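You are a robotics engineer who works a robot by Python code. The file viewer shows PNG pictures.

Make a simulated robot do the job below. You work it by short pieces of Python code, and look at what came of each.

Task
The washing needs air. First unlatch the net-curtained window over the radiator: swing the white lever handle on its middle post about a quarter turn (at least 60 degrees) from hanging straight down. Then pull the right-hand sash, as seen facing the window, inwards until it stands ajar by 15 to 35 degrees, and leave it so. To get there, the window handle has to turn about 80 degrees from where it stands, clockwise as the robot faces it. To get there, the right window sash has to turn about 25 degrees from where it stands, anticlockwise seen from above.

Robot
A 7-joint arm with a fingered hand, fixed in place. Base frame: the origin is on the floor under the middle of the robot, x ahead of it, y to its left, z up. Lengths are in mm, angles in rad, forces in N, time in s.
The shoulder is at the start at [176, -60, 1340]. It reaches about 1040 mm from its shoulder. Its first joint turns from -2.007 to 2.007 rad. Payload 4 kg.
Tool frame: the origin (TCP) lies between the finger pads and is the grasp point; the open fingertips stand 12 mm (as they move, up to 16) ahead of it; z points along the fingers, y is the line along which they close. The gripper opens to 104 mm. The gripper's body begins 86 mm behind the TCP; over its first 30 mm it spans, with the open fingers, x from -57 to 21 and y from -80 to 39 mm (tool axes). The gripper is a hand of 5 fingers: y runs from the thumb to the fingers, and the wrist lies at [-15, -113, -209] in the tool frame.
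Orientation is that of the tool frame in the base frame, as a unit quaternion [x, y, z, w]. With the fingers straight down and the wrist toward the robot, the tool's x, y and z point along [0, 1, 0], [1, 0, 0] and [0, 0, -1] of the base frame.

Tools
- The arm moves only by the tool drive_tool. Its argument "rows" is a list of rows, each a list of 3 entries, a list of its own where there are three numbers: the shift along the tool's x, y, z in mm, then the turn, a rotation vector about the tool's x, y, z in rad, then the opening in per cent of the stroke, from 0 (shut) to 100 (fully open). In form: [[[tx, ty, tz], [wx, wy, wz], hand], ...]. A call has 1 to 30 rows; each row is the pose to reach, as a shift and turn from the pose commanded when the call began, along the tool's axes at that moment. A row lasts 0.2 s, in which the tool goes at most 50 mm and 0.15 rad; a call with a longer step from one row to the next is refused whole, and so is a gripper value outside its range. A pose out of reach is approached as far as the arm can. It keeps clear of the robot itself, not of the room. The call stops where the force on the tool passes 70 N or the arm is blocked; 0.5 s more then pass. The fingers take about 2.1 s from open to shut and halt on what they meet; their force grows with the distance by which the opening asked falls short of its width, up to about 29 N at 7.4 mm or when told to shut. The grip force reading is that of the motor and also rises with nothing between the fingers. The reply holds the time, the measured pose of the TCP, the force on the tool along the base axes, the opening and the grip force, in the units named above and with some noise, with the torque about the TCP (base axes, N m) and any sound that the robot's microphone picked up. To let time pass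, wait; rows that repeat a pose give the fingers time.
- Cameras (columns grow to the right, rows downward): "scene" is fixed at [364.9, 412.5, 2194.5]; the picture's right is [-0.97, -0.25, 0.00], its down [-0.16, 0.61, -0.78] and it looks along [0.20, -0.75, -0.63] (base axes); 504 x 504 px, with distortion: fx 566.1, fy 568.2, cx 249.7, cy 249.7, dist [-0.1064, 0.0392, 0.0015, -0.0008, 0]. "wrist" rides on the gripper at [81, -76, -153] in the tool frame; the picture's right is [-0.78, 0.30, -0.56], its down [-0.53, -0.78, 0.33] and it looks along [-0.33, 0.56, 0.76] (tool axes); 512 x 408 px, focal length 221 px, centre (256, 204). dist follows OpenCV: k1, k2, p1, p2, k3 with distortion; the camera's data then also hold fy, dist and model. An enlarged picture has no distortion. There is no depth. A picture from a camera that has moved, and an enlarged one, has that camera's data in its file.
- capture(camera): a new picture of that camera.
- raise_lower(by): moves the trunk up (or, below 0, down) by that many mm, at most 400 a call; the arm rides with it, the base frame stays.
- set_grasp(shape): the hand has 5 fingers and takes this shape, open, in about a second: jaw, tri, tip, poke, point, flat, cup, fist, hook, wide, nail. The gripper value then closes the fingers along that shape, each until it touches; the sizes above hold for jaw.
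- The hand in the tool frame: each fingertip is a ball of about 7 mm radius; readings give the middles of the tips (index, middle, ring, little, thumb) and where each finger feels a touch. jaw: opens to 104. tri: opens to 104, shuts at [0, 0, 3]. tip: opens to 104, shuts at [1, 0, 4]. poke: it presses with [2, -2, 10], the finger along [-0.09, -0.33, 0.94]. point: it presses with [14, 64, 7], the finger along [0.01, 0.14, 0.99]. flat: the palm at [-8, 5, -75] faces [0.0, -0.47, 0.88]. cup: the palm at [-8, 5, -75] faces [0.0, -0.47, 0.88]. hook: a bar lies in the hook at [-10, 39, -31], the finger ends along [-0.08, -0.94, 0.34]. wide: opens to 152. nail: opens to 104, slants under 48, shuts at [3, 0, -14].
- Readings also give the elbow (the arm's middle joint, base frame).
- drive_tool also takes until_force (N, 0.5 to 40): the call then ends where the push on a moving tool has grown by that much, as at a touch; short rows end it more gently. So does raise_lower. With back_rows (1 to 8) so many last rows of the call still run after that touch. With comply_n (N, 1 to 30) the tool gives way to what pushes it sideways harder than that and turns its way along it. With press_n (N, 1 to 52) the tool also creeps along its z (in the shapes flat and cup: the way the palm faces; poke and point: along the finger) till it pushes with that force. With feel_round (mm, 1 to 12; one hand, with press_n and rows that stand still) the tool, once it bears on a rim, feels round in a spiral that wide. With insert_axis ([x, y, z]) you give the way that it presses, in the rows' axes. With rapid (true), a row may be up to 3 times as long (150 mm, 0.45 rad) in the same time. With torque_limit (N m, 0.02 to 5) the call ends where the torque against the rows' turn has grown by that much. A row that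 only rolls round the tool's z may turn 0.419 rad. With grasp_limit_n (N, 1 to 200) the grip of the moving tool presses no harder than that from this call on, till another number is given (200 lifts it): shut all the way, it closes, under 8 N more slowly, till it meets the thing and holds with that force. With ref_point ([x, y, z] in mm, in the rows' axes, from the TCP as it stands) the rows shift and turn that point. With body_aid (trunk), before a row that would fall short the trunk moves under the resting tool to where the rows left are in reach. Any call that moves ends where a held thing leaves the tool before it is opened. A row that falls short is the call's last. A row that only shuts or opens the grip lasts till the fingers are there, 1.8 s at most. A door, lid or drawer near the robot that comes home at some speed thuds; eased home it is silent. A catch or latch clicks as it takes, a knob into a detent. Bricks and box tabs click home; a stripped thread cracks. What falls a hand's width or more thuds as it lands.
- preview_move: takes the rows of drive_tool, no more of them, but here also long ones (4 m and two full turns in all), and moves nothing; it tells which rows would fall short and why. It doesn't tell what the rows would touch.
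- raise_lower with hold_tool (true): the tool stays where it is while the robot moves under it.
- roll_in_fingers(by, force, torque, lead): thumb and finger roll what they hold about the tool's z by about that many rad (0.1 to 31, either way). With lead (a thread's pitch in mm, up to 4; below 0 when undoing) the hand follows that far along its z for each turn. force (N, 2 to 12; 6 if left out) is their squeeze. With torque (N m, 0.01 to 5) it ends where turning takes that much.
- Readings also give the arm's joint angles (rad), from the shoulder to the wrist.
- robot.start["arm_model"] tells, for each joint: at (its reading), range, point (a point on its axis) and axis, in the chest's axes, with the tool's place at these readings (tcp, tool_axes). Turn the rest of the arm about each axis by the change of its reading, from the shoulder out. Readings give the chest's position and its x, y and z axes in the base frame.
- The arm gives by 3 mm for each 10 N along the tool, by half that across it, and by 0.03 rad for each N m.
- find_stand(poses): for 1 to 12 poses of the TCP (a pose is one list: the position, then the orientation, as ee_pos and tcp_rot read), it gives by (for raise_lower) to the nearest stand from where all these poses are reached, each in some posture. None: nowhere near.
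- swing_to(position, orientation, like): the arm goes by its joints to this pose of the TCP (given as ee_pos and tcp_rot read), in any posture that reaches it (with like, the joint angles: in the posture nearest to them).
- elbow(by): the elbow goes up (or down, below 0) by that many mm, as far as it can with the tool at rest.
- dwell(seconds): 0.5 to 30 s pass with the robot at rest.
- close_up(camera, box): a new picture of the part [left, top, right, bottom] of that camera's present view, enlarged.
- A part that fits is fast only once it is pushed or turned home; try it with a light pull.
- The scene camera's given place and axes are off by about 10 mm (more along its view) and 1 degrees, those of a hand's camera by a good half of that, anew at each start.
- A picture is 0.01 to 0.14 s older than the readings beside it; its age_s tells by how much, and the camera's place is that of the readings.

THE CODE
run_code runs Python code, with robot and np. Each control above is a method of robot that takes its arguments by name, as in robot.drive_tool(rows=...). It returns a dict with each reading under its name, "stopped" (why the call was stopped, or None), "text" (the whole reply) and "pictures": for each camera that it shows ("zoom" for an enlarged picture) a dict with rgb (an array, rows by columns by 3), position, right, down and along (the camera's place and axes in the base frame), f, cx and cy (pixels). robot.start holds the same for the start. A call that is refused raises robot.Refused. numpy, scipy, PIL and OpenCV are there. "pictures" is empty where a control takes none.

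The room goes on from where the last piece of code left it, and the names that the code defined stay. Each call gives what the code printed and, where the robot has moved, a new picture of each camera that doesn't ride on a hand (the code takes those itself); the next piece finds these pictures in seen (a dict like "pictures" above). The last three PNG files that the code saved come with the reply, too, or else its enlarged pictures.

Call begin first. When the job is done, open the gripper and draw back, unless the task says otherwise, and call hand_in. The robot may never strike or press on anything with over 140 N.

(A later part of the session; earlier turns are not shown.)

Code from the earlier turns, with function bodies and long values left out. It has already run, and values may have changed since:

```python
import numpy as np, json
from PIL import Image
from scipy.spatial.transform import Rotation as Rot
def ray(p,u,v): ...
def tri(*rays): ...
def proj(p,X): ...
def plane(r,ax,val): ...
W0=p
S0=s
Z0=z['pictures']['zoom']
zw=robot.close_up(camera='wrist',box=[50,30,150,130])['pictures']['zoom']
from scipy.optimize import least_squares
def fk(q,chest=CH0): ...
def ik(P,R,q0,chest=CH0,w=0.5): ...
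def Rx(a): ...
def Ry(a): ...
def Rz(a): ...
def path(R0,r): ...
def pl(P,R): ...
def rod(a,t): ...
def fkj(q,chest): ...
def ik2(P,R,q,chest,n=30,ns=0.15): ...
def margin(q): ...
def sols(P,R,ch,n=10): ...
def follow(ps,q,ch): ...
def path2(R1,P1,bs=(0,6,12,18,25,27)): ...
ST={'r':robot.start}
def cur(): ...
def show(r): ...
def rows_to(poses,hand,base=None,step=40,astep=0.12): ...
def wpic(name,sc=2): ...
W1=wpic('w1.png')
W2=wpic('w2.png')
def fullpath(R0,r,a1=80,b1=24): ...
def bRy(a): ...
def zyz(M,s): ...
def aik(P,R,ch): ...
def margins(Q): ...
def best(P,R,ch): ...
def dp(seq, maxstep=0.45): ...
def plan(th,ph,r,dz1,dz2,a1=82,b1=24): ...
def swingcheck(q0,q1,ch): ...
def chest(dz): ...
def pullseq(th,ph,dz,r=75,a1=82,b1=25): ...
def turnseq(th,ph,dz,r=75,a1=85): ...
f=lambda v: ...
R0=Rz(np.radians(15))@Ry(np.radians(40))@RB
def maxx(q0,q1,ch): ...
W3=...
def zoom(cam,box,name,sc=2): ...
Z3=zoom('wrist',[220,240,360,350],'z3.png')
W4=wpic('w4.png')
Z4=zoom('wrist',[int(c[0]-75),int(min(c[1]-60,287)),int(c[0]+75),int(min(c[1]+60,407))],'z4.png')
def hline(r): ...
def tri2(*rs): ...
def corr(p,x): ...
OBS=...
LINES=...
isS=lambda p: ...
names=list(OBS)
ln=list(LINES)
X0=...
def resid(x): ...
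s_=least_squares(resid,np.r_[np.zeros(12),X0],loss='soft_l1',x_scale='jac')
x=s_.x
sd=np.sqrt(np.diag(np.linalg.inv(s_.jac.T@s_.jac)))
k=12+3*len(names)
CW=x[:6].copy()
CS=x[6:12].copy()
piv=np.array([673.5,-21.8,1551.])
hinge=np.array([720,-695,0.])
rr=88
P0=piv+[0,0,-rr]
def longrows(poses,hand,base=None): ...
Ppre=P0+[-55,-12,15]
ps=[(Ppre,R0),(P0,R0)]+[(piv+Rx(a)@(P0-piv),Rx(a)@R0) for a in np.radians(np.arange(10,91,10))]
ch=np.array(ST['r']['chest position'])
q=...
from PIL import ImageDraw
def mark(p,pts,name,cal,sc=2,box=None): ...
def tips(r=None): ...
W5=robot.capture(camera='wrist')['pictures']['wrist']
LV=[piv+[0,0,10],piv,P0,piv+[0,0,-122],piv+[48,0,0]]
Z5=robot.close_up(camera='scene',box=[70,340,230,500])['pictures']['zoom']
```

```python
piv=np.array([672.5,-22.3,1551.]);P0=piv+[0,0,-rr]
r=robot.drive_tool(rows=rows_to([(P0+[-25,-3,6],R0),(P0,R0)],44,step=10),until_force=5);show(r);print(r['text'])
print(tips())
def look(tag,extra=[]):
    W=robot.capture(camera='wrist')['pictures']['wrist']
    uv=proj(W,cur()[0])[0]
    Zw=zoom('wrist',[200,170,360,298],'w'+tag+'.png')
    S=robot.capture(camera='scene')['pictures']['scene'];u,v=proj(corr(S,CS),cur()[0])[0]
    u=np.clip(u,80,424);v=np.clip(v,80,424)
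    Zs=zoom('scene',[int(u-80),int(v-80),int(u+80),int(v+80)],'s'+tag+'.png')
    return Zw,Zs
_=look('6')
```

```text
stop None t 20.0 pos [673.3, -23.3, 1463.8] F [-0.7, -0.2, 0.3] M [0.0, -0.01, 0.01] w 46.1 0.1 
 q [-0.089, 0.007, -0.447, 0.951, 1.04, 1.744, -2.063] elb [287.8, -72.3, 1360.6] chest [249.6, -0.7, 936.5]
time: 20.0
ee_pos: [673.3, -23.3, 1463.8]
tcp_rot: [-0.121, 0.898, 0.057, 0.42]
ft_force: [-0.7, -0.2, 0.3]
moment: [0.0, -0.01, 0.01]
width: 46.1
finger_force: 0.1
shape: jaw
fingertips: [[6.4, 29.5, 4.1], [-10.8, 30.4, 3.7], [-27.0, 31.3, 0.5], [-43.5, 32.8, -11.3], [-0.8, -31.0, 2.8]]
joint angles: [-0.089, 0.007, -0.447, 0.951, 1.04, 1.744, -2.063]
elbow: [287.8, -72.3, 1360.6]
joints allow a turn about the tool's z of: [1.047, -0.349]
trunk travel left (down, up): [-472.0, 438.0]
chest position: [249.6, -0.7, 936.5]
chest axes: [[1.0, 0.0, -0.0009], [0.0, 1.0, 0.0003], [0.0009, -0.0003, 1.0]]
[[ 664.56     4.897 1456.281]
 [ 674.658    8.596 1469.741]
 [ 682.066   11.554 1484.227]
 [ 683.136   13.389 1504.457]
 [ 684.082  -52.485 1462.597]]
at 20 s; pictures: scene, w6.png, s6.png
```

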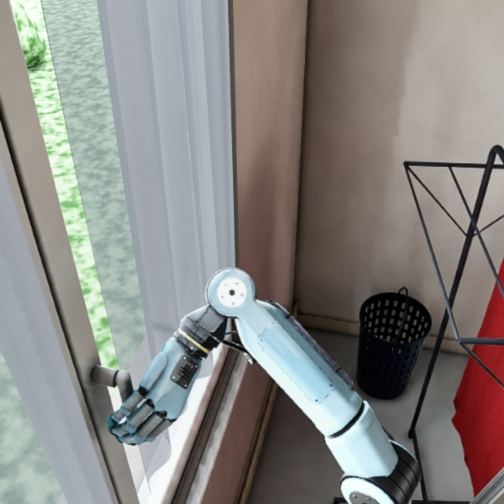

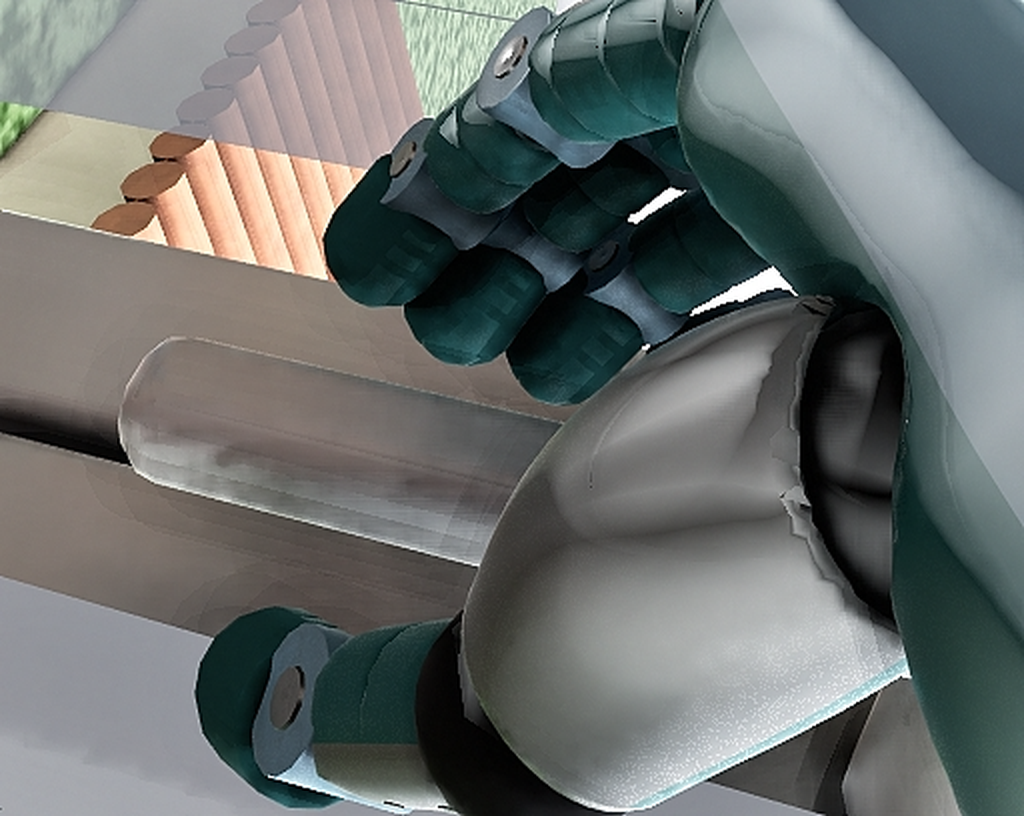

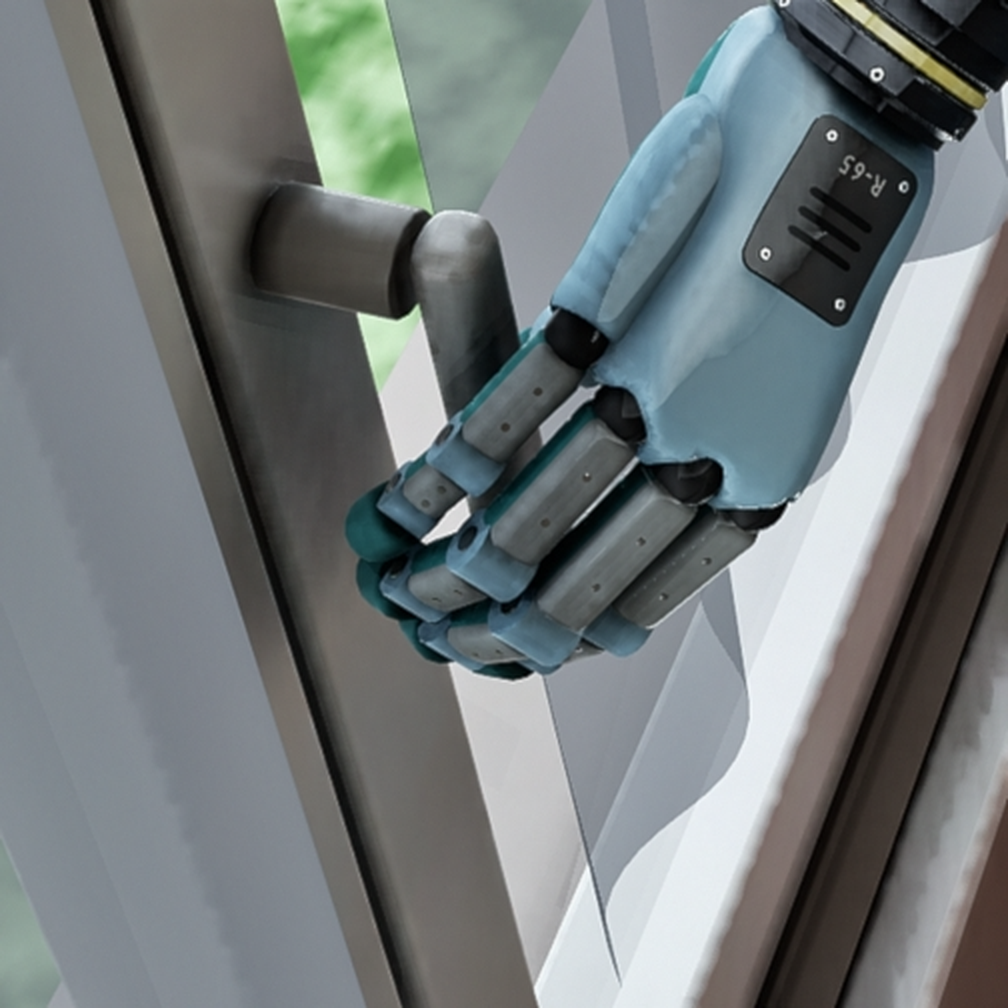

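```python
r=robot.drive_tool(rows=[[[0,0,0],[0,0,0],0]]*3);show(r);print(r['text']);print(tips())
_=look('7')
```

```text
stop None t 22.2 pos [674.2, -24.9, 1465.3] F [0.9, -2.4, 1.3] M [-0.01, 0.0, -0.09] w 12.0 29.0 
 q [-0.089, 0.007, -0.447, 0.951, 1.038, 1.742, -2.061] elb [287.8, -72.3, 1360.6] chest [249.7, -0.9, 936.5]
time: 22.2
ee_pos: [674.2, -24.9, 1465.3]
tcp_rot: [-0.119, 0.897, 0.056, 0.421]
ft_force: [0.9, -2.4, 1.3]
mean force: [0.45, -0.62, 0.15]
moment: [-0.01, 0.0, -0.09]
width: 12.0
finger_force: 29.0
shape: jaw
fingertips: [[7.5, 14.2, 4.1], [-10.2, 12.1, 3.9], [-27.4, 8.1, -0.6], [-42.2, 8.4, -11.8], [0.3, -16.0, 1.7]]
touch: [[8.0, 9.1, 3.0], [-8.9, 8.1, 2.7], -, -, [-0.2, -11.5, 2.9]]
joint angles: [-0.089, 0.007, -0.447, 0.951, 1.038, 1.742, -2.061]
elbow: [287.8, -72.3, 1360.6]
joints allow a turn about the tool's z of: [1.047, -0.349]
trunk travel left (down, up): [-472.0, 438.0]
chest position: [249.7, -0.9, 936.5]
chest axes: [[1.0, -0.0001, -0.0009], [0.0001, 1.0, 0.0005], [0.0009, -0.0005, 1.0]]
[[ 668.914  -11.617 1456.915]
 [ 680.232  -10.738 1470.658]
 [ 688.544  -12.64  1486.763]
 [ 689.278  -12.135 1505.304]
 [ 679.451  -40.055 1463.979]]
at 22 s; pictures: scene, w7.png, s7.png
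```

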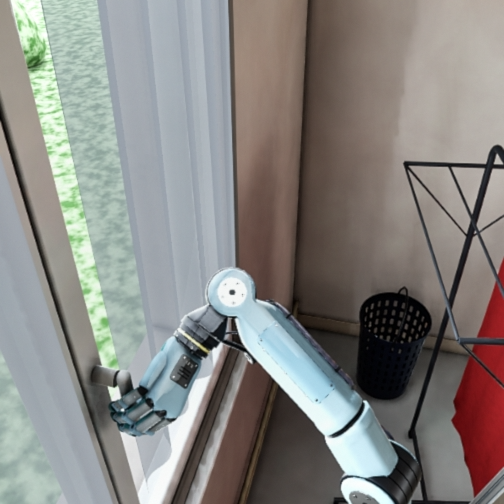

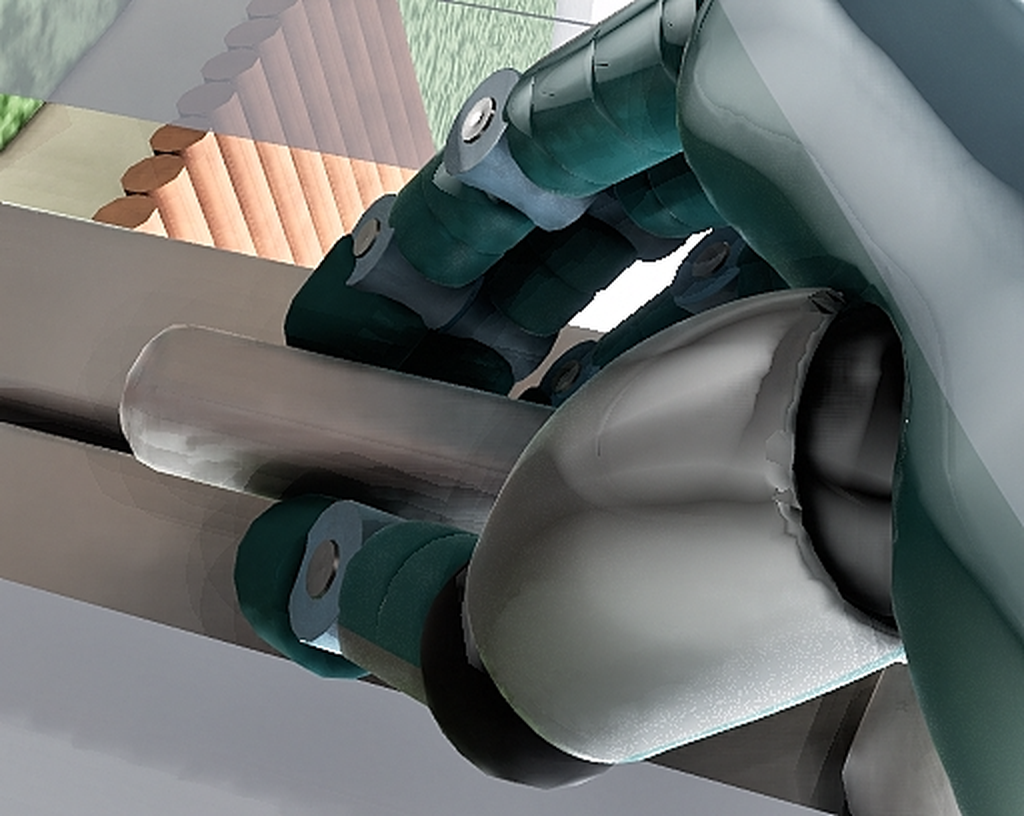

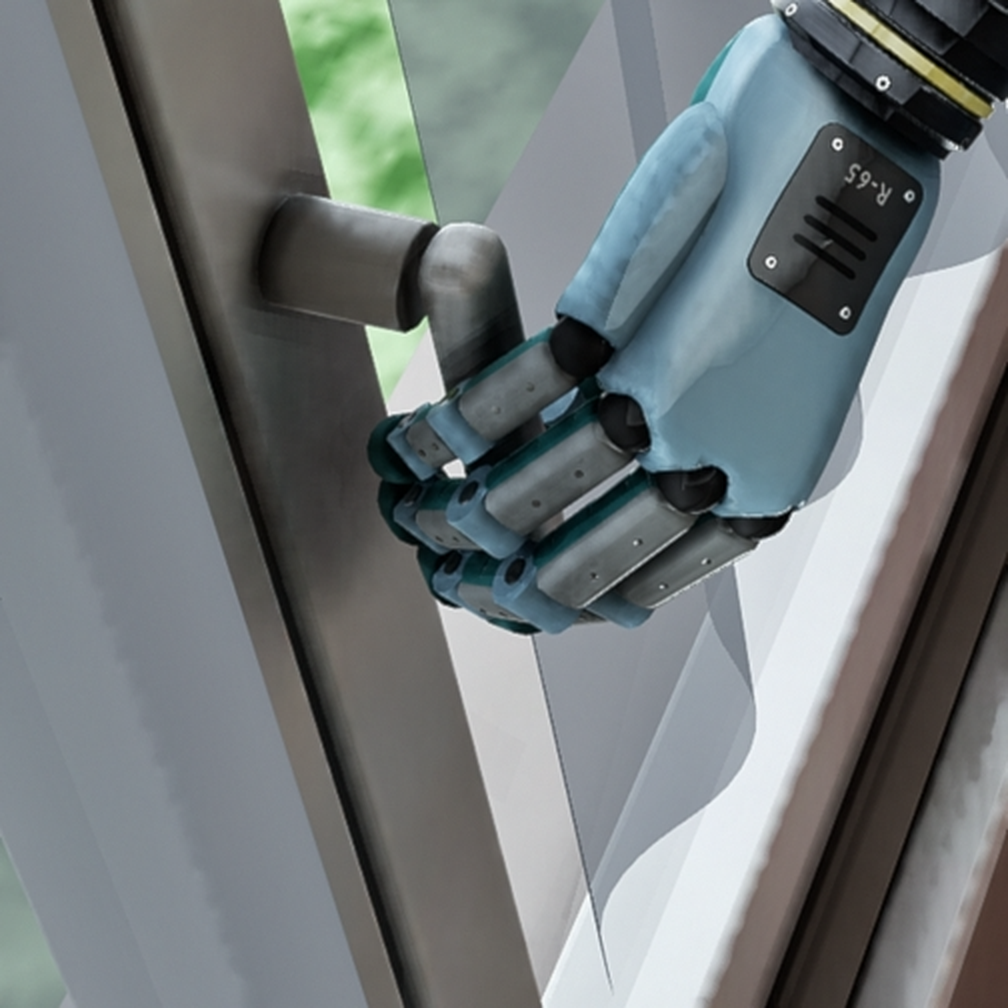

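```python
piv=np.array([674,-25.5,1551.])
ang=0.
def turn(da,uf=20):
    global ang
    P,R=cur();n=max(2,int(abs(da)/3))
    ps=[(piv+Rx(a)@(P-piv),Rx(a)@R) for a in np.radians(np.linspace(0,da,n+1)[1:])]
    r=robot.drive_tool(rows=longrows(ps+[ps[-1]]*2,0),until_force=uf);show(r)
    P2,R2=cur();ang+=np.degrees(Rot.from_matrix(R2@R.T).as_rotvec()[0])
    F=np.array(r.get('mean force',r['ft_force']))
    print(' ang',round(ang,1),'F (x,tangent,radial in)',Rx(-np.radians(ang))@F,'touch',r.get('touch'),[l for l in r['text'].split('\n') if 'sound' in l or 'heard' in l or 'click' in l])
    return r
r=turn(12)
if not r['stopped']:r=turn(18)
_=look('8')
```

```text
stop None t 23.8 pos [674.9, -6.7, 1465.5] F [0.5, -3.8, -0.8] M [-0.07, 0.02, -0.08] w 12.1 29.0 
 q [-0.101, -0.056, -0.435, 1.119, 1.166, 1.62, -2.049] elb [263.3, -75.7, 1362.1] chest [249.7, -0.9, 936.5]
 ang 11.9 F (x,tangent,radial in) [ 1.06  -3.05   0.173] touch [[6.7, 9.6, 2.8], [-9.1, 8.3, 2.5], None, None, [-0.5, -10.3, 2.6]] []
stop None t 25.6 pos [674.9, 18.0, 1476.0] F [0.0, -3.3, -0.6] M [0.02, 0.05, -0.08] w 12.1 28.9 
 q [-0.127, -0.131, -0.415, 1.34, 1.396, 1.454, -2.058] elb [232.2, -79.5, 1362.5] chest [249.7, -1.0, 936.5]
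 ang 30.1 F (x,tangent,radial in) [ 0.43  -3.753  1.042] touch [[7.0, 10.3, 3.4], [-9.3, 8.6, 3.1], None, None, [-0.3, -10.8, 3.0]] []
at 26 s; pictures: scene, w8.png, s8.png
```

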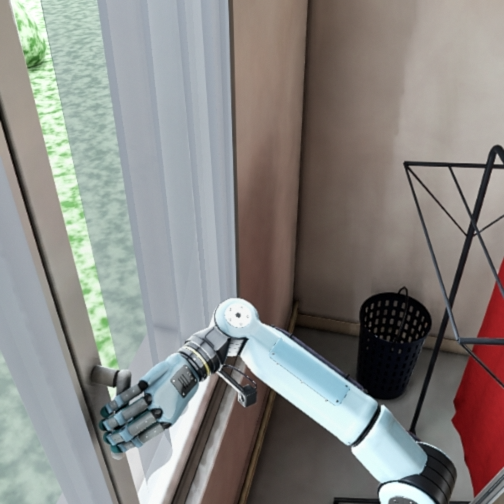

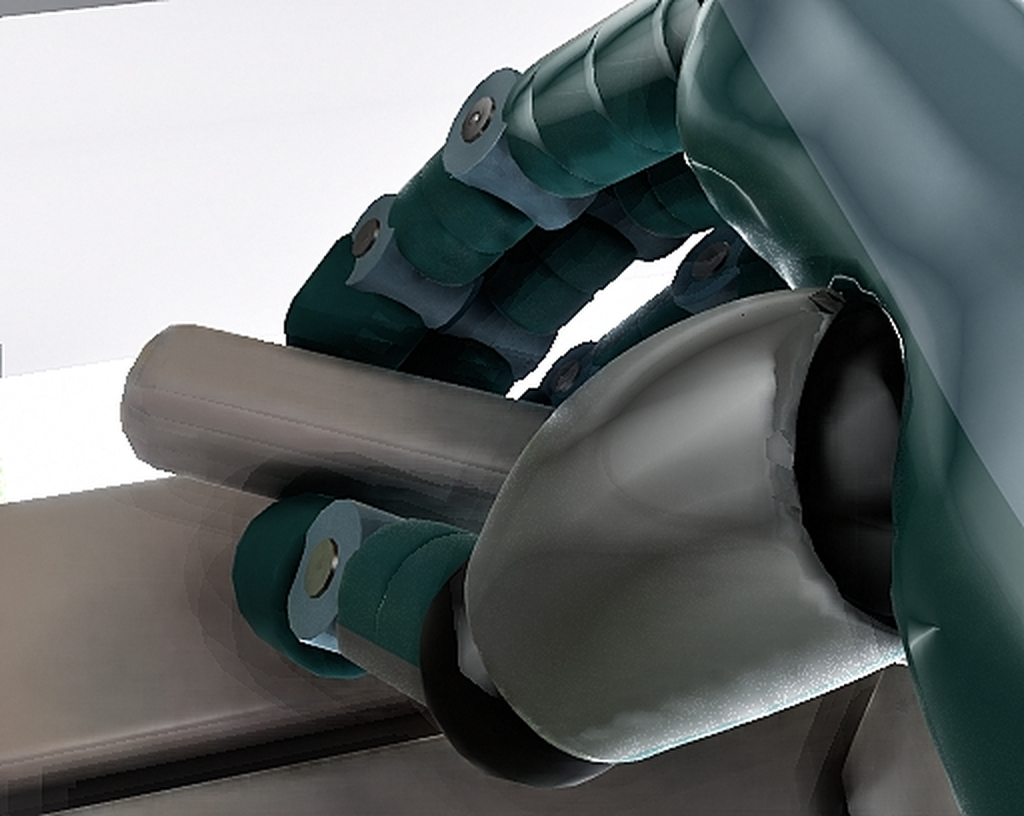

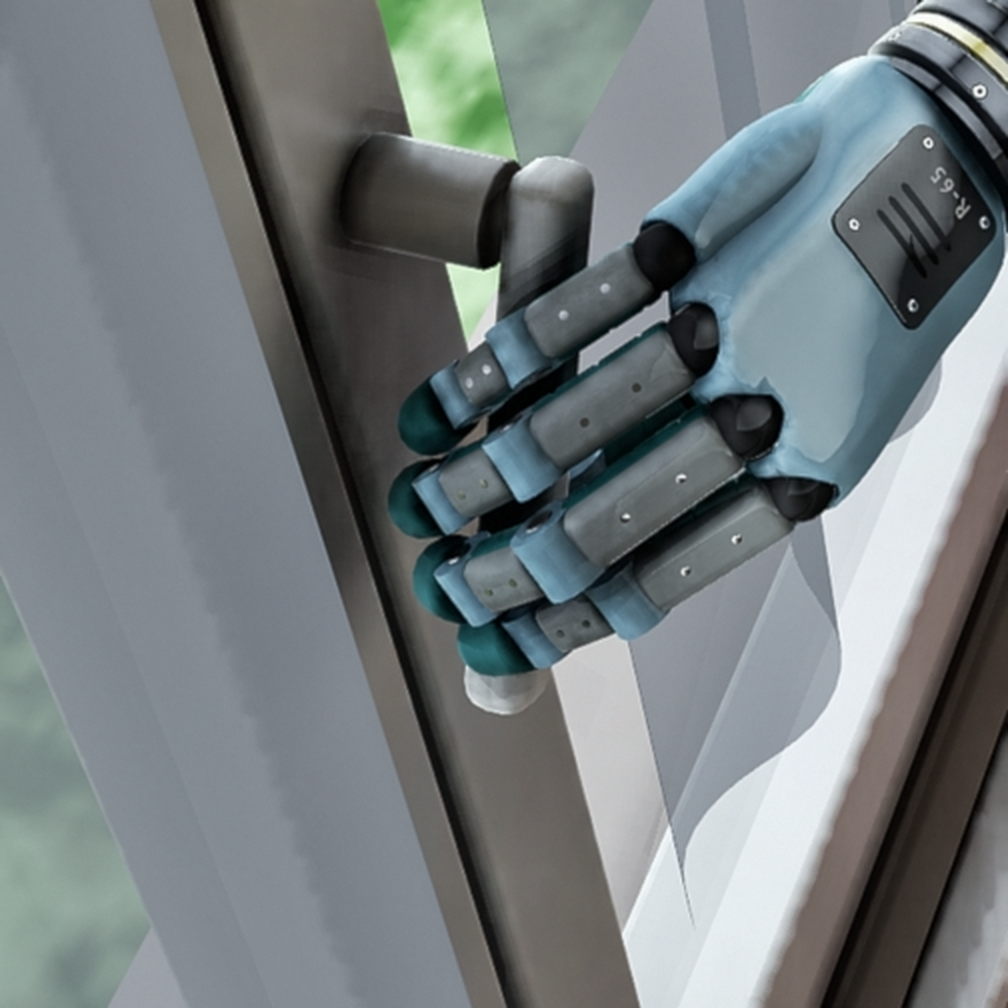

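```python
for da in (20,18,15):
    r=turn(da,uf=12)
    if r['stopped']:break
print(r['text'])
_=look('9');W9=wpic('w9f.png')
```

```text
stop None t 27.4 pos [676.4, 40.6, 1494.7] F [0.3, -4.2, -1.5] M [0.01, 0.09, -0.06] w 12.2 29.2 
 q [-0.173, -0.197, -0.386, 1.545, 1.682, 1.286, -2.11] elb [207.1, -81.8, 1361.8] chest [249.7, -1.0, 936.5]
 ang 49.8 F (x,tangent,radial in) [ 0.9   -3.193  2.891] touch [[6.9, 9.4, 3.2], [-9.6, 7.9, 2.1], None, None, [-0.2, -10.5, 2.4]] []
stop None t 29.2 pos [675.2, 55.0, 1518.5] F [0.7, -5.5, -2.3] M [-0.04, 0.1, -0.06] w 12.2 29.5 
 q [-0.225, -0.241, -0.346, 1.695, 2.007, 1.168, -2.217] elb [189.3, -86.6, 1357.7] chest [249.7, -1.0, 936.5]
 ang 67.9 F (x,tangent,radial in) [ 1.05  -3.209  4.3  ] touch [[7.2, 9.4, 3.1], [-8.3, 8.0, 2.9], None, None, [0.2, -10.8, 2.9]] []
stop None t 30.9 pos [674.9, 59.8, 1539.1] F [0.9, -4.9, -3.2] M [-0.02, 0.13, -0.04] w 12.2 29.0 
 q [-0.264, -0.264, -0.291, 1.784, 2.316, 1.1, -2.335] elb [181.4, -90.3, 1356.4] chest [249.7, -1.0, 936.5]
 ang 82.9 F (x,tangent,radial in) [ 0.97  -3.311  4.786] touch [[7.3, 10.2, 3.1], [-8.7, 7.6, 3.2], None, None, [-0.4, -11.3, 2.6]] []
time: 30.9
ee_pos: [674.9, 59.8, 1539.1]
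tcp_rot: [0.192, 0.637, 0.635, 0.393]
ft_force: [0.9, -4.9, -3.2]
mean force: [0.97, -5.16, -2.69]
moment: [-0.02, 0.13, -0.04]
width: 12.2
finger_force: 29.0
shape: jaw
fingertips: [[7.5, 14.2, 4.1], [-10.2, 12.1, 3.9], [-27.4, 8.1, -0.6], [-42.2, 8.4, -11.8], [0.3, -16.0, 1.7]]
touch: [[7.3, 10.2, 3.1], [-8.7, 7.6, 3.2], -, -, [-0.4, -11.3, 2.6]]
joint angles: [-0.264, -0.264, -0.291, 1.784, 2.316, 1.1, -2.335]
elbow: [181.4, -90.3, 1356.4]
joints allow a turn about the tool's z of: [0.175, -1.571]
trunk travel left (down, up): [-472.0, 438.0]
chest position: [249.7, -1.0, 936.5]
chest axes: [[1.0, 0.0, -0.0009], [0.0, 1.0, 0.0007], [0.0009, -0.0007, 1.0]]
at 31 s; pictures: scene, w9.png, s9.png, w9f.png
```

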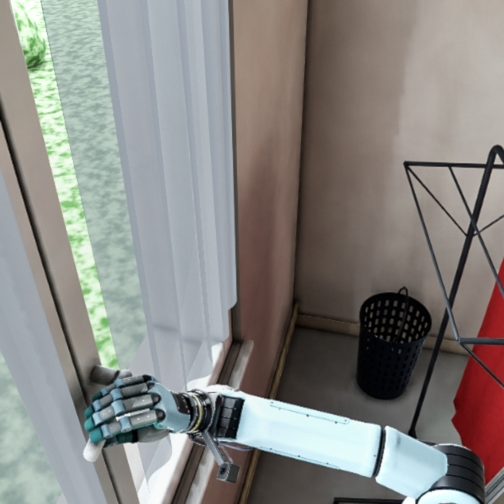

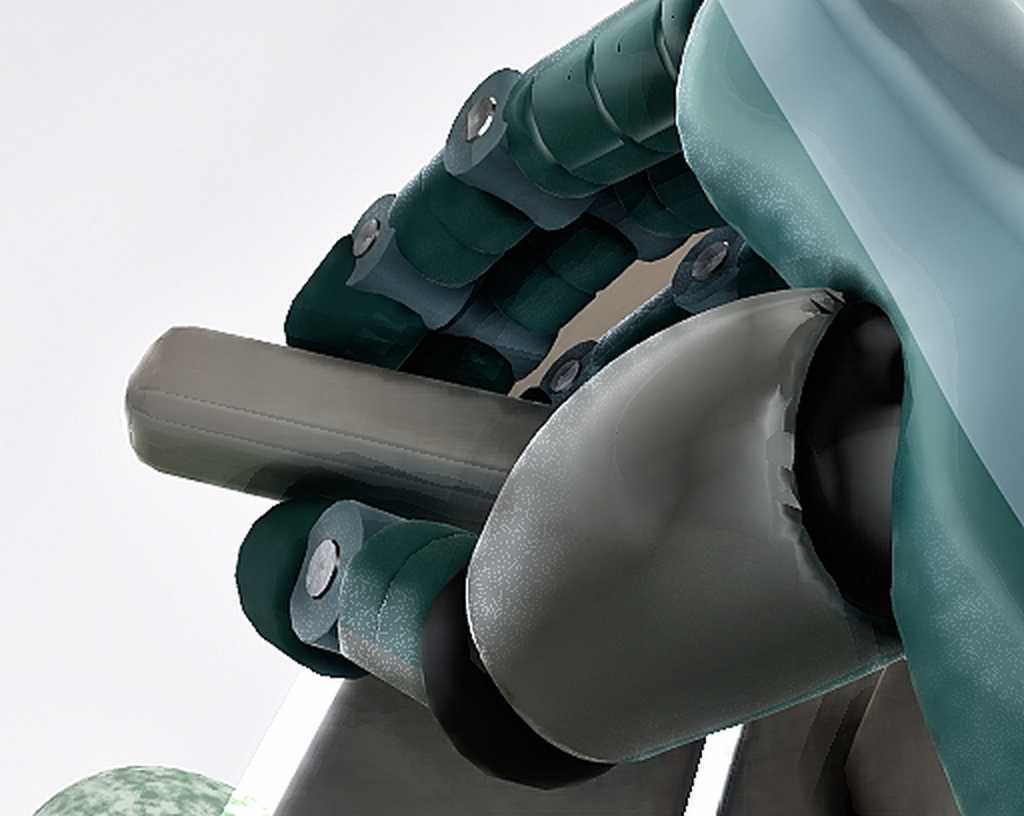

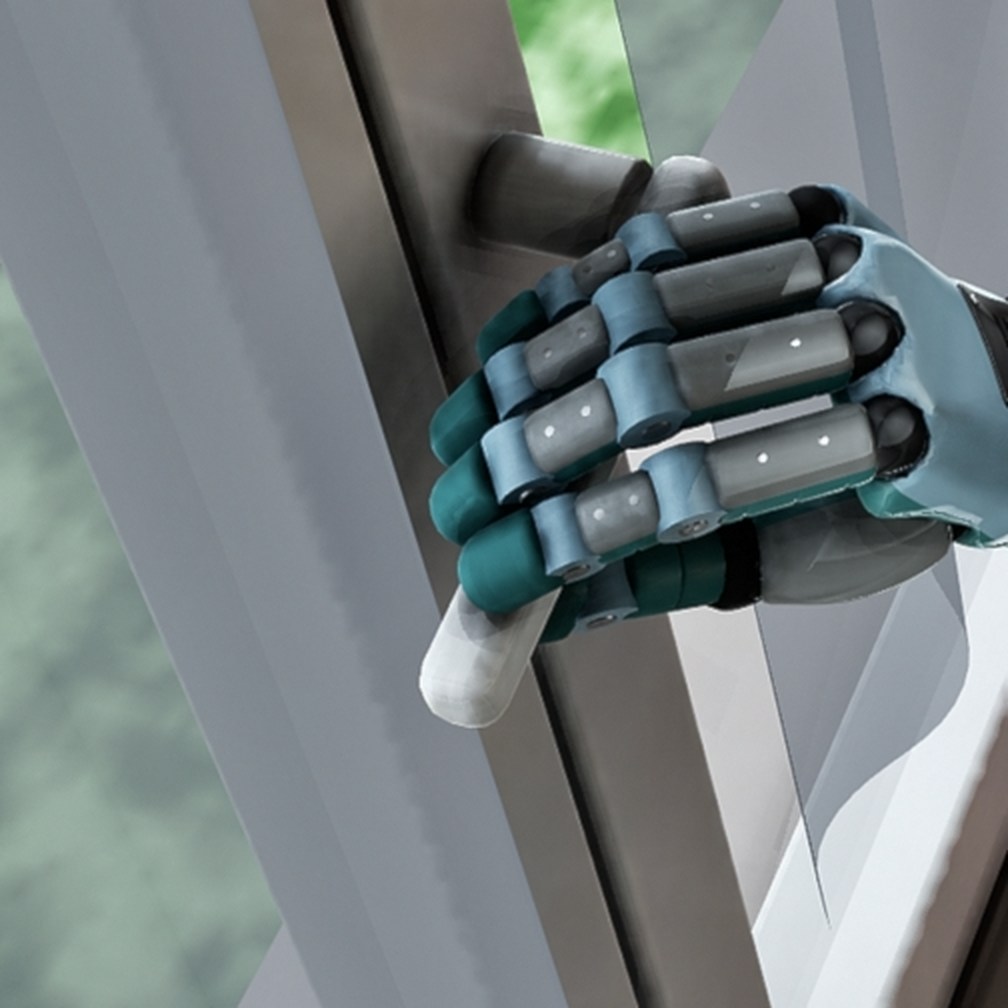

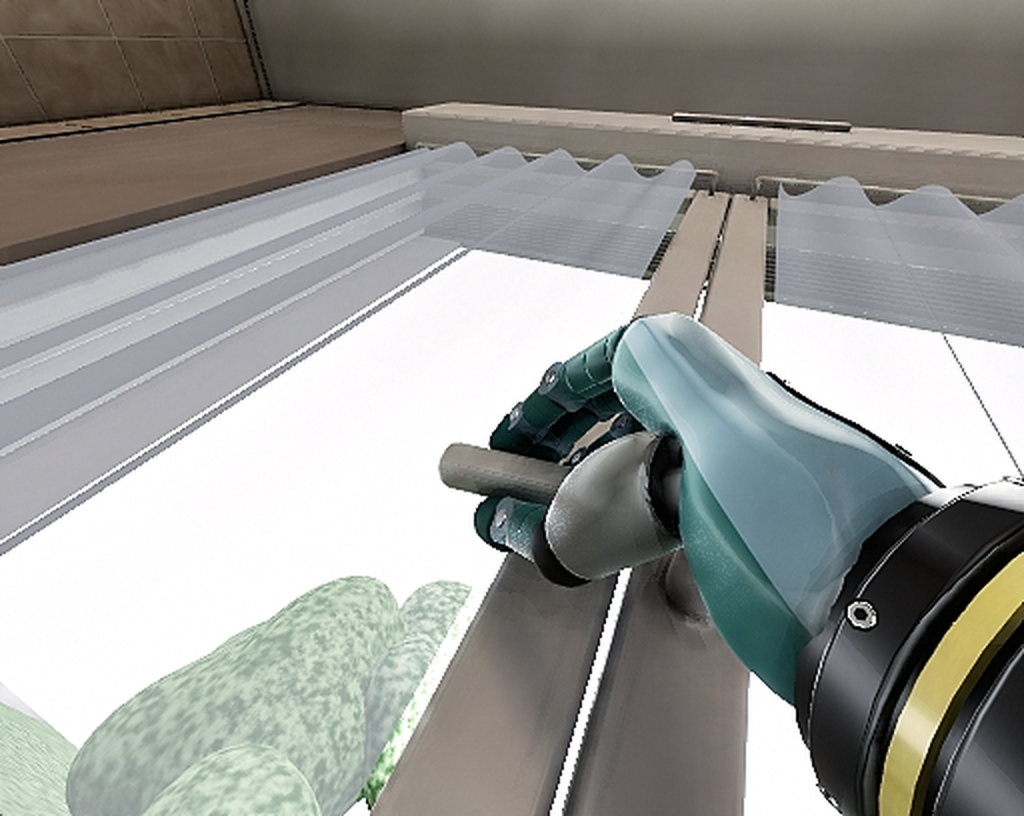

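```python
P1,R1=cur();qn=np.array(ST['r']['joint angles'])
def dp2(seq,q0,maxstep=0.3):
    prev=q0[None];mn=np.array([9.]);acc=np.zeros(1);back=[];Qs=[]
    for P,R,ch in seq:
        Q=aik(P,R,ch)
        if len(Q):Q=Q[margins(Q)>0]
        if not len(Q):return -1,len(Qs)
        m=margins(Q);D=np.abs(Q[:,None]-prev[None]).max(2)
        S=np.where(D<maxstep,np.minimum(mn[None],m[:,None])+0.01*(acc[None]-3*D),-99)
        j=S.argmax(1);ok=S.max(1)>-50
        if not ok.any():return -1,len(Qs)
        acc=(acc[j]+m-3*D[np.arange(len(Q)),j])[ok];mn=np.minimum(mn[j],m)[ok];Q=Q[ok];back.append(j[ok])
        prev=Q;Qs.append(Q)
    i=(mn+0.01*acc).argmax();v=mn[i];out=[]
    for k in range(len(Qs)-1,-1,-1):
        out.append(Qs[k][i]);i=back[k][i]
    return v,np.array(out[::-1])
def arc(P,R,bs):return [(hinge+Rz(b)@(P-hinge),Rz(b)@R) for b in np.radians(bs)]
for dz2 in (-650,-665,-680):
    seq=[(P1,R1,chest(d)) for d in np.linspace(-402,dz2,15)[1:]]+[(P,R,chest(dz2)) for P,R in arc(P1,R1,np.arange(1,26))]
    v,qs=dp2(seq,qn);print(dz2,v)
    print(qs[1::3] if v>0 else qs)
```

```text
-650 0.03757624267181059
[[-0.012 -0.246 -0.111  1.686  2.311  1.089 -2.202]
 [-0.005 -0.23  -0.107  1.525  2.248  0.996 -2.073]
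 [ 0.15  -0.192 -0.     1.338  2.189  0.937 -1.897]
 [ 0.156 -0.129 -0.     1.109  2.076  0.852 -1.713]
 [ 0.161 -0.022 -0.     0.796  1.899  0.772 -1.452]
 [ 0.221 -0.092 -0.     0.871  1.957  0.848 -1.42 ]
 [ 0.304 -0.152 -0.     0.928  2.02   0.933 -1.367]
 [ 0.415 -0.202 -0.     0.971  2.097  1.03  -1.295]
 [ 0.562 -0.24  -0.     1.     2.197  1.141 -1.201]
 [ 0.744 -0.266 -0.     1.018  2.327  1.26  -1.085]
 [ 0.953 -0.276 -0.     1.025  2.484  1.378 -0.947]
 [ 0.897 -0.275 -0.12   1.021  2.529  1.435 -0.864]
 [ 0.886 -0.262 -0.223  1.006  2.606  1.493 -0.765]]
-665 0.06700282713693403
[[-0.011 -0.246 -0.11   1.68   2.308  1.085 -2.198]
 [-0.005 -0.227 -0.107  1.508  2.241  0.987 -2.059]
 [ 0.151 -0.184 -0.     1.304  2.173  0.923 -1.87 ]
 [ 0.157 -0.111 -0.     1.05   2.044  0.834 -1.664]
 [ 0.163  0.027  0.     0.672  1.823  0.752 -1.345]
 [ 0.224 -0.05  -0.     0.761  1.901  0.825 -1.333]
 [ 0.308 -0.113 -0.     0.825  1.978  0.909 -1.293]
 [ 0.421 -0.164 -0.     0.872  2.068  1.004 -1.23 ]
 [ 0.571 -0.203 -0.     0.904  2.18   1.112 -1.145]
 [ 0.757 -0.229 -0.     0.924  2.32   1.227 -1.035]
 [ 0.69  -0.243 -0.129  0.93   2.362  1.29  -0.961]
 [ 0.714 -0.244 -0.218  0.925  2.451  1.364 -0.863]
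 [ 0.774 -0.228 -0.3    0.908  2.571  1.435 -0.748]]
-680 0.06703274793716715
[[-0.011 -0.245 -0.11   1.674  2.306  1.081 -2.193]
 [-0.005 -0.224 -0.107  1.49   2.233  0.978 -2.045]
 [ 0.152 -0.175 -0.     1.27   2.157  0.909 -1.843]
 [ 0.158 -0.09  -0.     0.986  2.009  0.816 -1.611]
 [ 0.165  0.098  0.     0.499  1.716  0.733 -1.198]
 [ 0.227  0.006  0.     0.622  1.827  0.803 -1.223]
 [ 0.312 -0.063 -0.     0.702  1.925  0.884 -1.203]
 [ 0.427 -0.118 -0.     0.757  2.031  0.976 -1.154]
 [ 0.46  -0.16  -0.07   0.794  2.115  1.061 -1.092]
 [ 0.353 -0.193 -0.215  0.815  2.143  1.12  -1.037]
 [ 0.307 -0.217 -0.324  0.822  2.19   1.183 -0.968]
 [ 0.255 -0.233 -0.44   0.815  2.239  1.242 -0.893]
 [ 0.294 -0.225 -0.543  0.794  2.358  1.317 -0.79 ]]
at 31 s; pictures: none, as the robot has not moved
```

```python
show(robot.drive_tool(rows=[[[0,0,0],[0,0,0],42]]*2))
Pg,Rg=cur()
for by in (-140,-128):
    r=robot.raise_lower(by=by,hold_tool=True);show(r);print(r['text'].split('\n')[0],r.get('touch'))
    if r['stopped']:break
print(cur()[0]-Pg,Rot.from_matrix(cur()[1]@Rg.T).as_rotvec())
_=look('10')
```

```text
stop None t 33.5 pos [675.0, 59.7, 1539.1] F [0.0, 1.0, -0.5] M [0.02, 0.0, 0.03] w 43.3 0.0 
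 q [-0.264, -0.262, -0.293, 1.784, 2.316, 1.101, -2.332] elb [181.4, -90.3, 1356.4] chest [249.6, -0.7, 936.5]
stop None t 36.2 pos [675.0, 60.2, 1539.0] F [-0.1, 0.1, 0.6] M [0.02, -0.01, 0.0] w 43.5 0.0 
 q [-0.265, -0.204, -0.293, 1.346, 2.136, 0.874, -1.97] elb [230.6, -85.0, 1220.7] chest [275.9, 0.0, 795.7]
time: 36.2 None
stop None t 38.8 pos [676.5, 60.3, 1538.6] F [0.4, -1.0, 0.2] M [0.02, 0.0, 0.04] w 43.5 0.1 
 q [-0.148, 0.051, -0.36, 0.627, 1.857, 0.766, -1.311] elb [358.2, -62.3, 1092.1] chest [299.7, 0.5, 669.2]
time: 38.8 None
[ 1.5  0.6 -0.5] [ 0.002 -0.006  0.008]
at 39 s; pictures: scene, w10.png, s10.png
```

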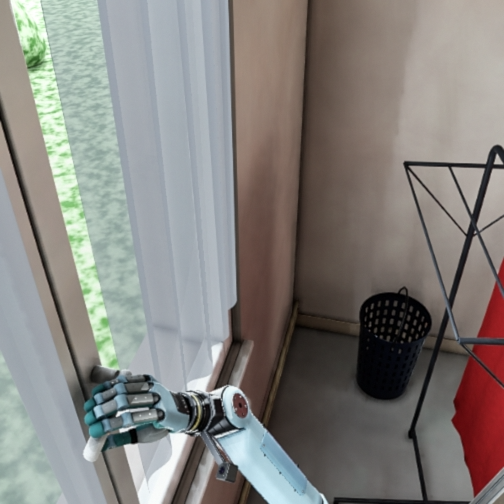

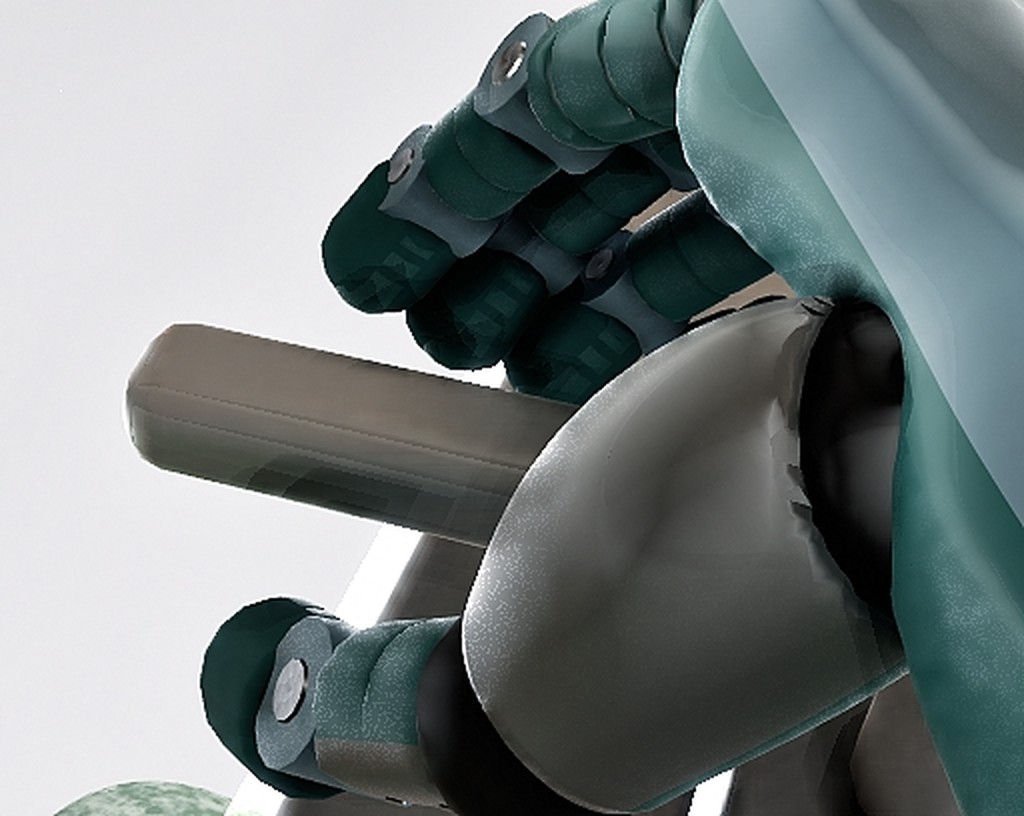

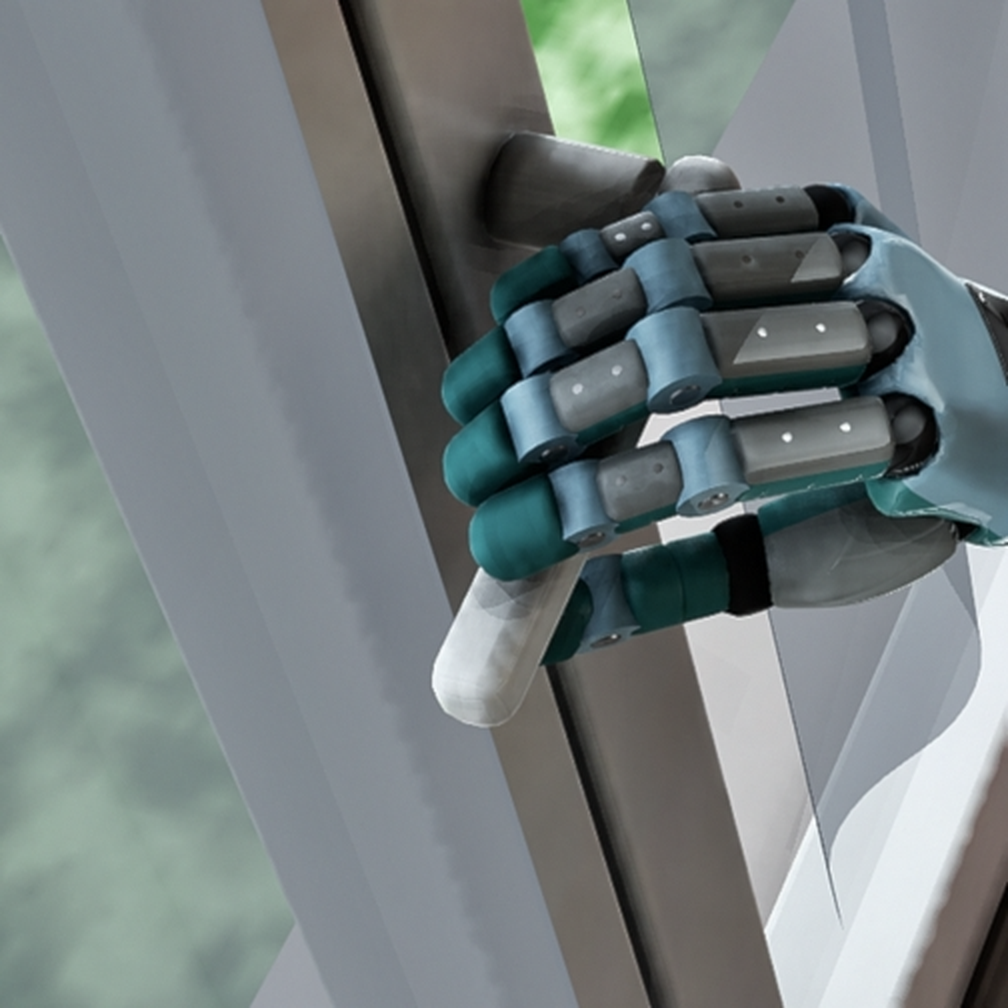

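```python
P1,R1=cur()
ps=arc(P1,R1,np.arange(1,26,1.5));ps.append((ps[-1][0]-45*ps[-1][1][:,2],ps[-1][1]))
print(robot.preview_move(rows=longrows(ps,0))['text'])
r=robot.drive_tool(rows=[[[0,0,0],[0,0,0],0]]*3);show(r);print(r.get('touch'))
Pc,Rc=cur();beta=0.;LOG=[]
def pull(db,uf=20,corr_r=0):
    global beta
    P,R=cur();n=max(2,int(abs(db)/0.35))
    ps=arc(P,R,np.linspace(0,db,n+1)[1:])
    ps=[(p_+corr_r*(i+1)/n*(Rz(np.radians(beta))@[0,1,0]),r_) for i,(p_,r_) in enumerate(ps)]
    r=robot.drive_tool(rows=longrows(ps+[ps[-1]]*2,0),until_force=uf);show(r)
    P2,R2=cur();a=P2-hinge;b=Pc-hinge
    beta=np.degrees(np.arctan2(a[1],a[0])-np.arctan2(b[1],b[0]))
    F=Rz(-np.radians(beta))@np.array(r.get('mean force',r['ft_force']));LOG.append((P2,R2,F))
    print(' beta',round(beta,1),'F (normal,radial,z)',F,'touch',r.get('touch'),[k for k in r if k not in ST['keys']])
    return r
ST['keys']=set(r.keys())
r=pull(3,uf=18)
_=look('11')
```

```text
every row is in reach
fingertips at the last pose, as now bent (base frame): [[330.0, -63.0, 1560.0], [345.0, -70.0, 1564.0], [357.0, -80.0, 1568.0], [366.0, -98.0, 1572.0], [351.0, -66.0, 1505.0]]
stop None t 41.2 pos [676.2, 59.9, 1538.3] F [1.6, -3.9, 1.2] M [0.13, 0.16, -0.03] w 13.1 23.0 
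 q [-0.148, 0.049, -0.36, 0.632, 1.855, 0.764, -1.311] elb [357.5, -62.7, 1089.3] chest [299.8, 0.3, 669.1]
[[9.3, 11.6, 4.0], [-10.1, 9.5, 2.1], None, None, [0.8, -10.1, 2.7]]
stop None t 43.5 pos [635.7, 55.7, 1537.1] F [-0.4, -2.7, -0.1] M [0.08, 0.1, -0.02] w 12.7 28.9 
 q [-0.161, -0.038, -0.344, 0.728, 1.854, 0.808, -1.316] elb [323.2, -69.4, 1094.3] chest [299.7, 0.3, 669.1]
 beta 3.1 F (normal,radial,z) [ 0.517 -1.19  -0.28 ] touch [[6.5, 12.4, 3.5], [-10.9, 9.6, 2.7], None, None, [-0.7, -10.2, 3.0]] []
at 44 s; pictures: scene, w11.png, s11.png
```

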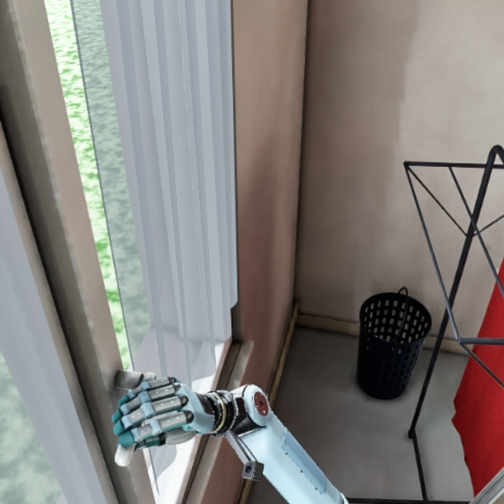

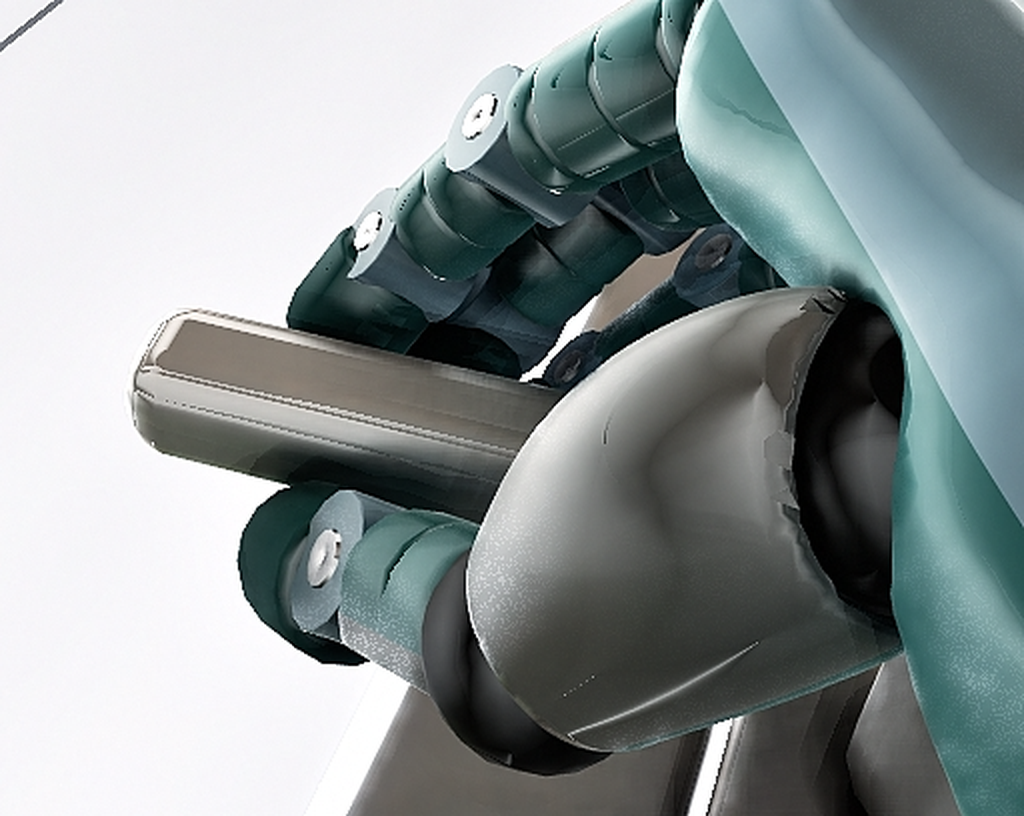

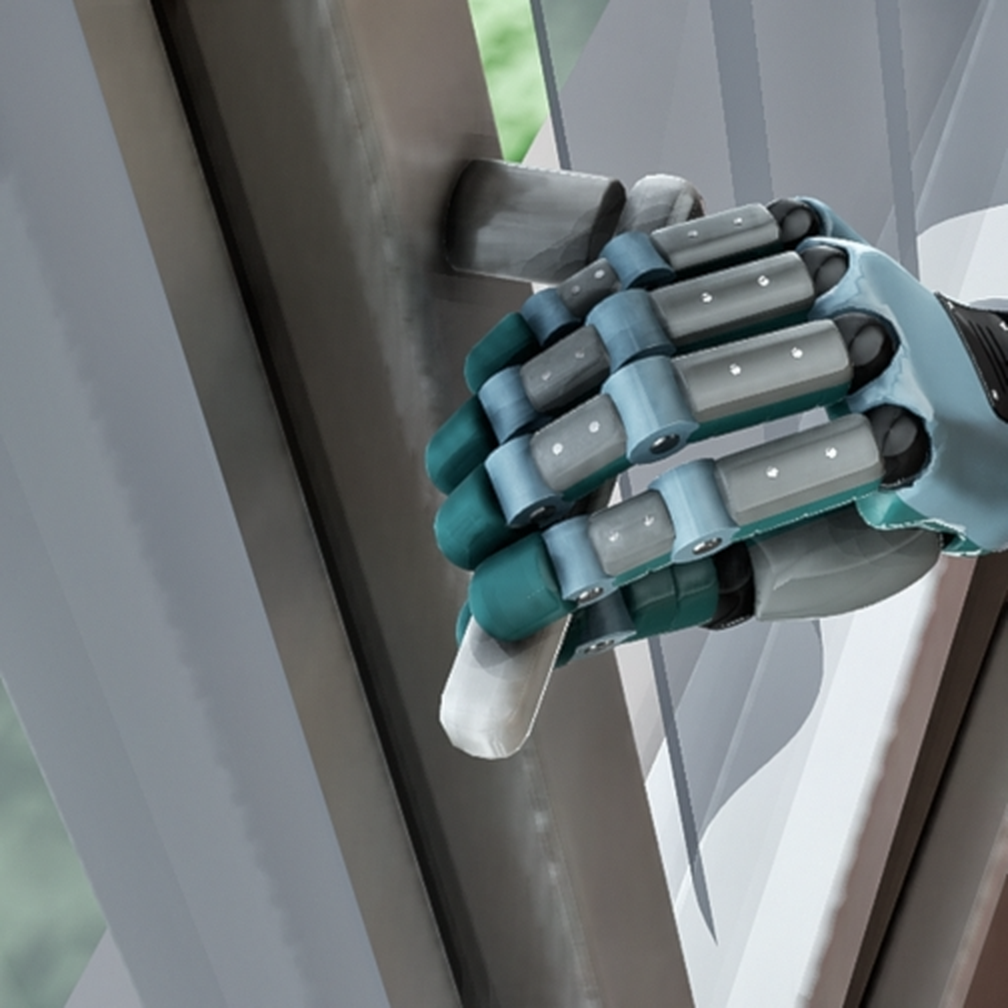

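```python
for k in range(3):
    r=pull(4,uf=12,corr_r=float(np.clip(0.25*LOG[-1][2][1],-3,3)))
    if r['stopped'] or np.linalg.norm(LOG[-1][2])>12:break
_=look('12')
```

```text
stop None t 46.3 pos [584.5, 48.1, 1538.4] F [0.6, -0.9, -0.2] M [0.02, 0.13, 0.02] w 12.7 28.6 
 q [-0.168, -0.134, -0.34, 0.819, 1.861, 0.862, -1.293] elb [281.4, -78.0, 1093.0] chest [299.7, 0.3, 669.2]
 beta 7.0 F (normal,radial,z) [ 0.992 -1.845  0.02 ] touch [[6.8, 12.1, 4.0], [-10.3, 9.0, 2.8], None, None, [-0.1, -9.8, 2.6]] []
stop None t 49.2 pos [531.4, 37.5, 1537.1] F [-1.4, 4.3, -0.3] M [-0.05, 0.08, 0.02] w 13.2 29.3 
 q [-0.175, -0.204, -0.372, 0.869, 1.88, 0.937, -1.241] elb [248.6, -83.3, 1093.2] chest [299.6, 0.6, 669.2]
 beta 11.1 F (normal,radial,z) [-0.105  3.975  0.07 ] touch [[2.2, 12.4, 3.3], [-10.0, 9.8, 3.1], None, None, [-0.9, -8.9, 2.8]] []
stop None t 52.0 pos [482.5, 23.4, 1537.3] F [0.1, 2.6, 0.5] M [-0.01, 0.12, -0.01] w 12.7 28.7 
 q [-0.19, -0.271, -0.408, 0.902, 1.888, 1.0, -1.175] elb [225.5, -88.8, 1085.9] chest [299.6, 0.5, 669.2]
 beta 15.0 F (normal,radial,z) [0.056 2.997 0.22 ] touch [[0.4, 12.2, 3.4], [-10.3, 9.2, 3.7], None, None, [-2.0, -10.1, 2.6]] []
at 52 s; pictures: scene, w12.png, s12.png
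```

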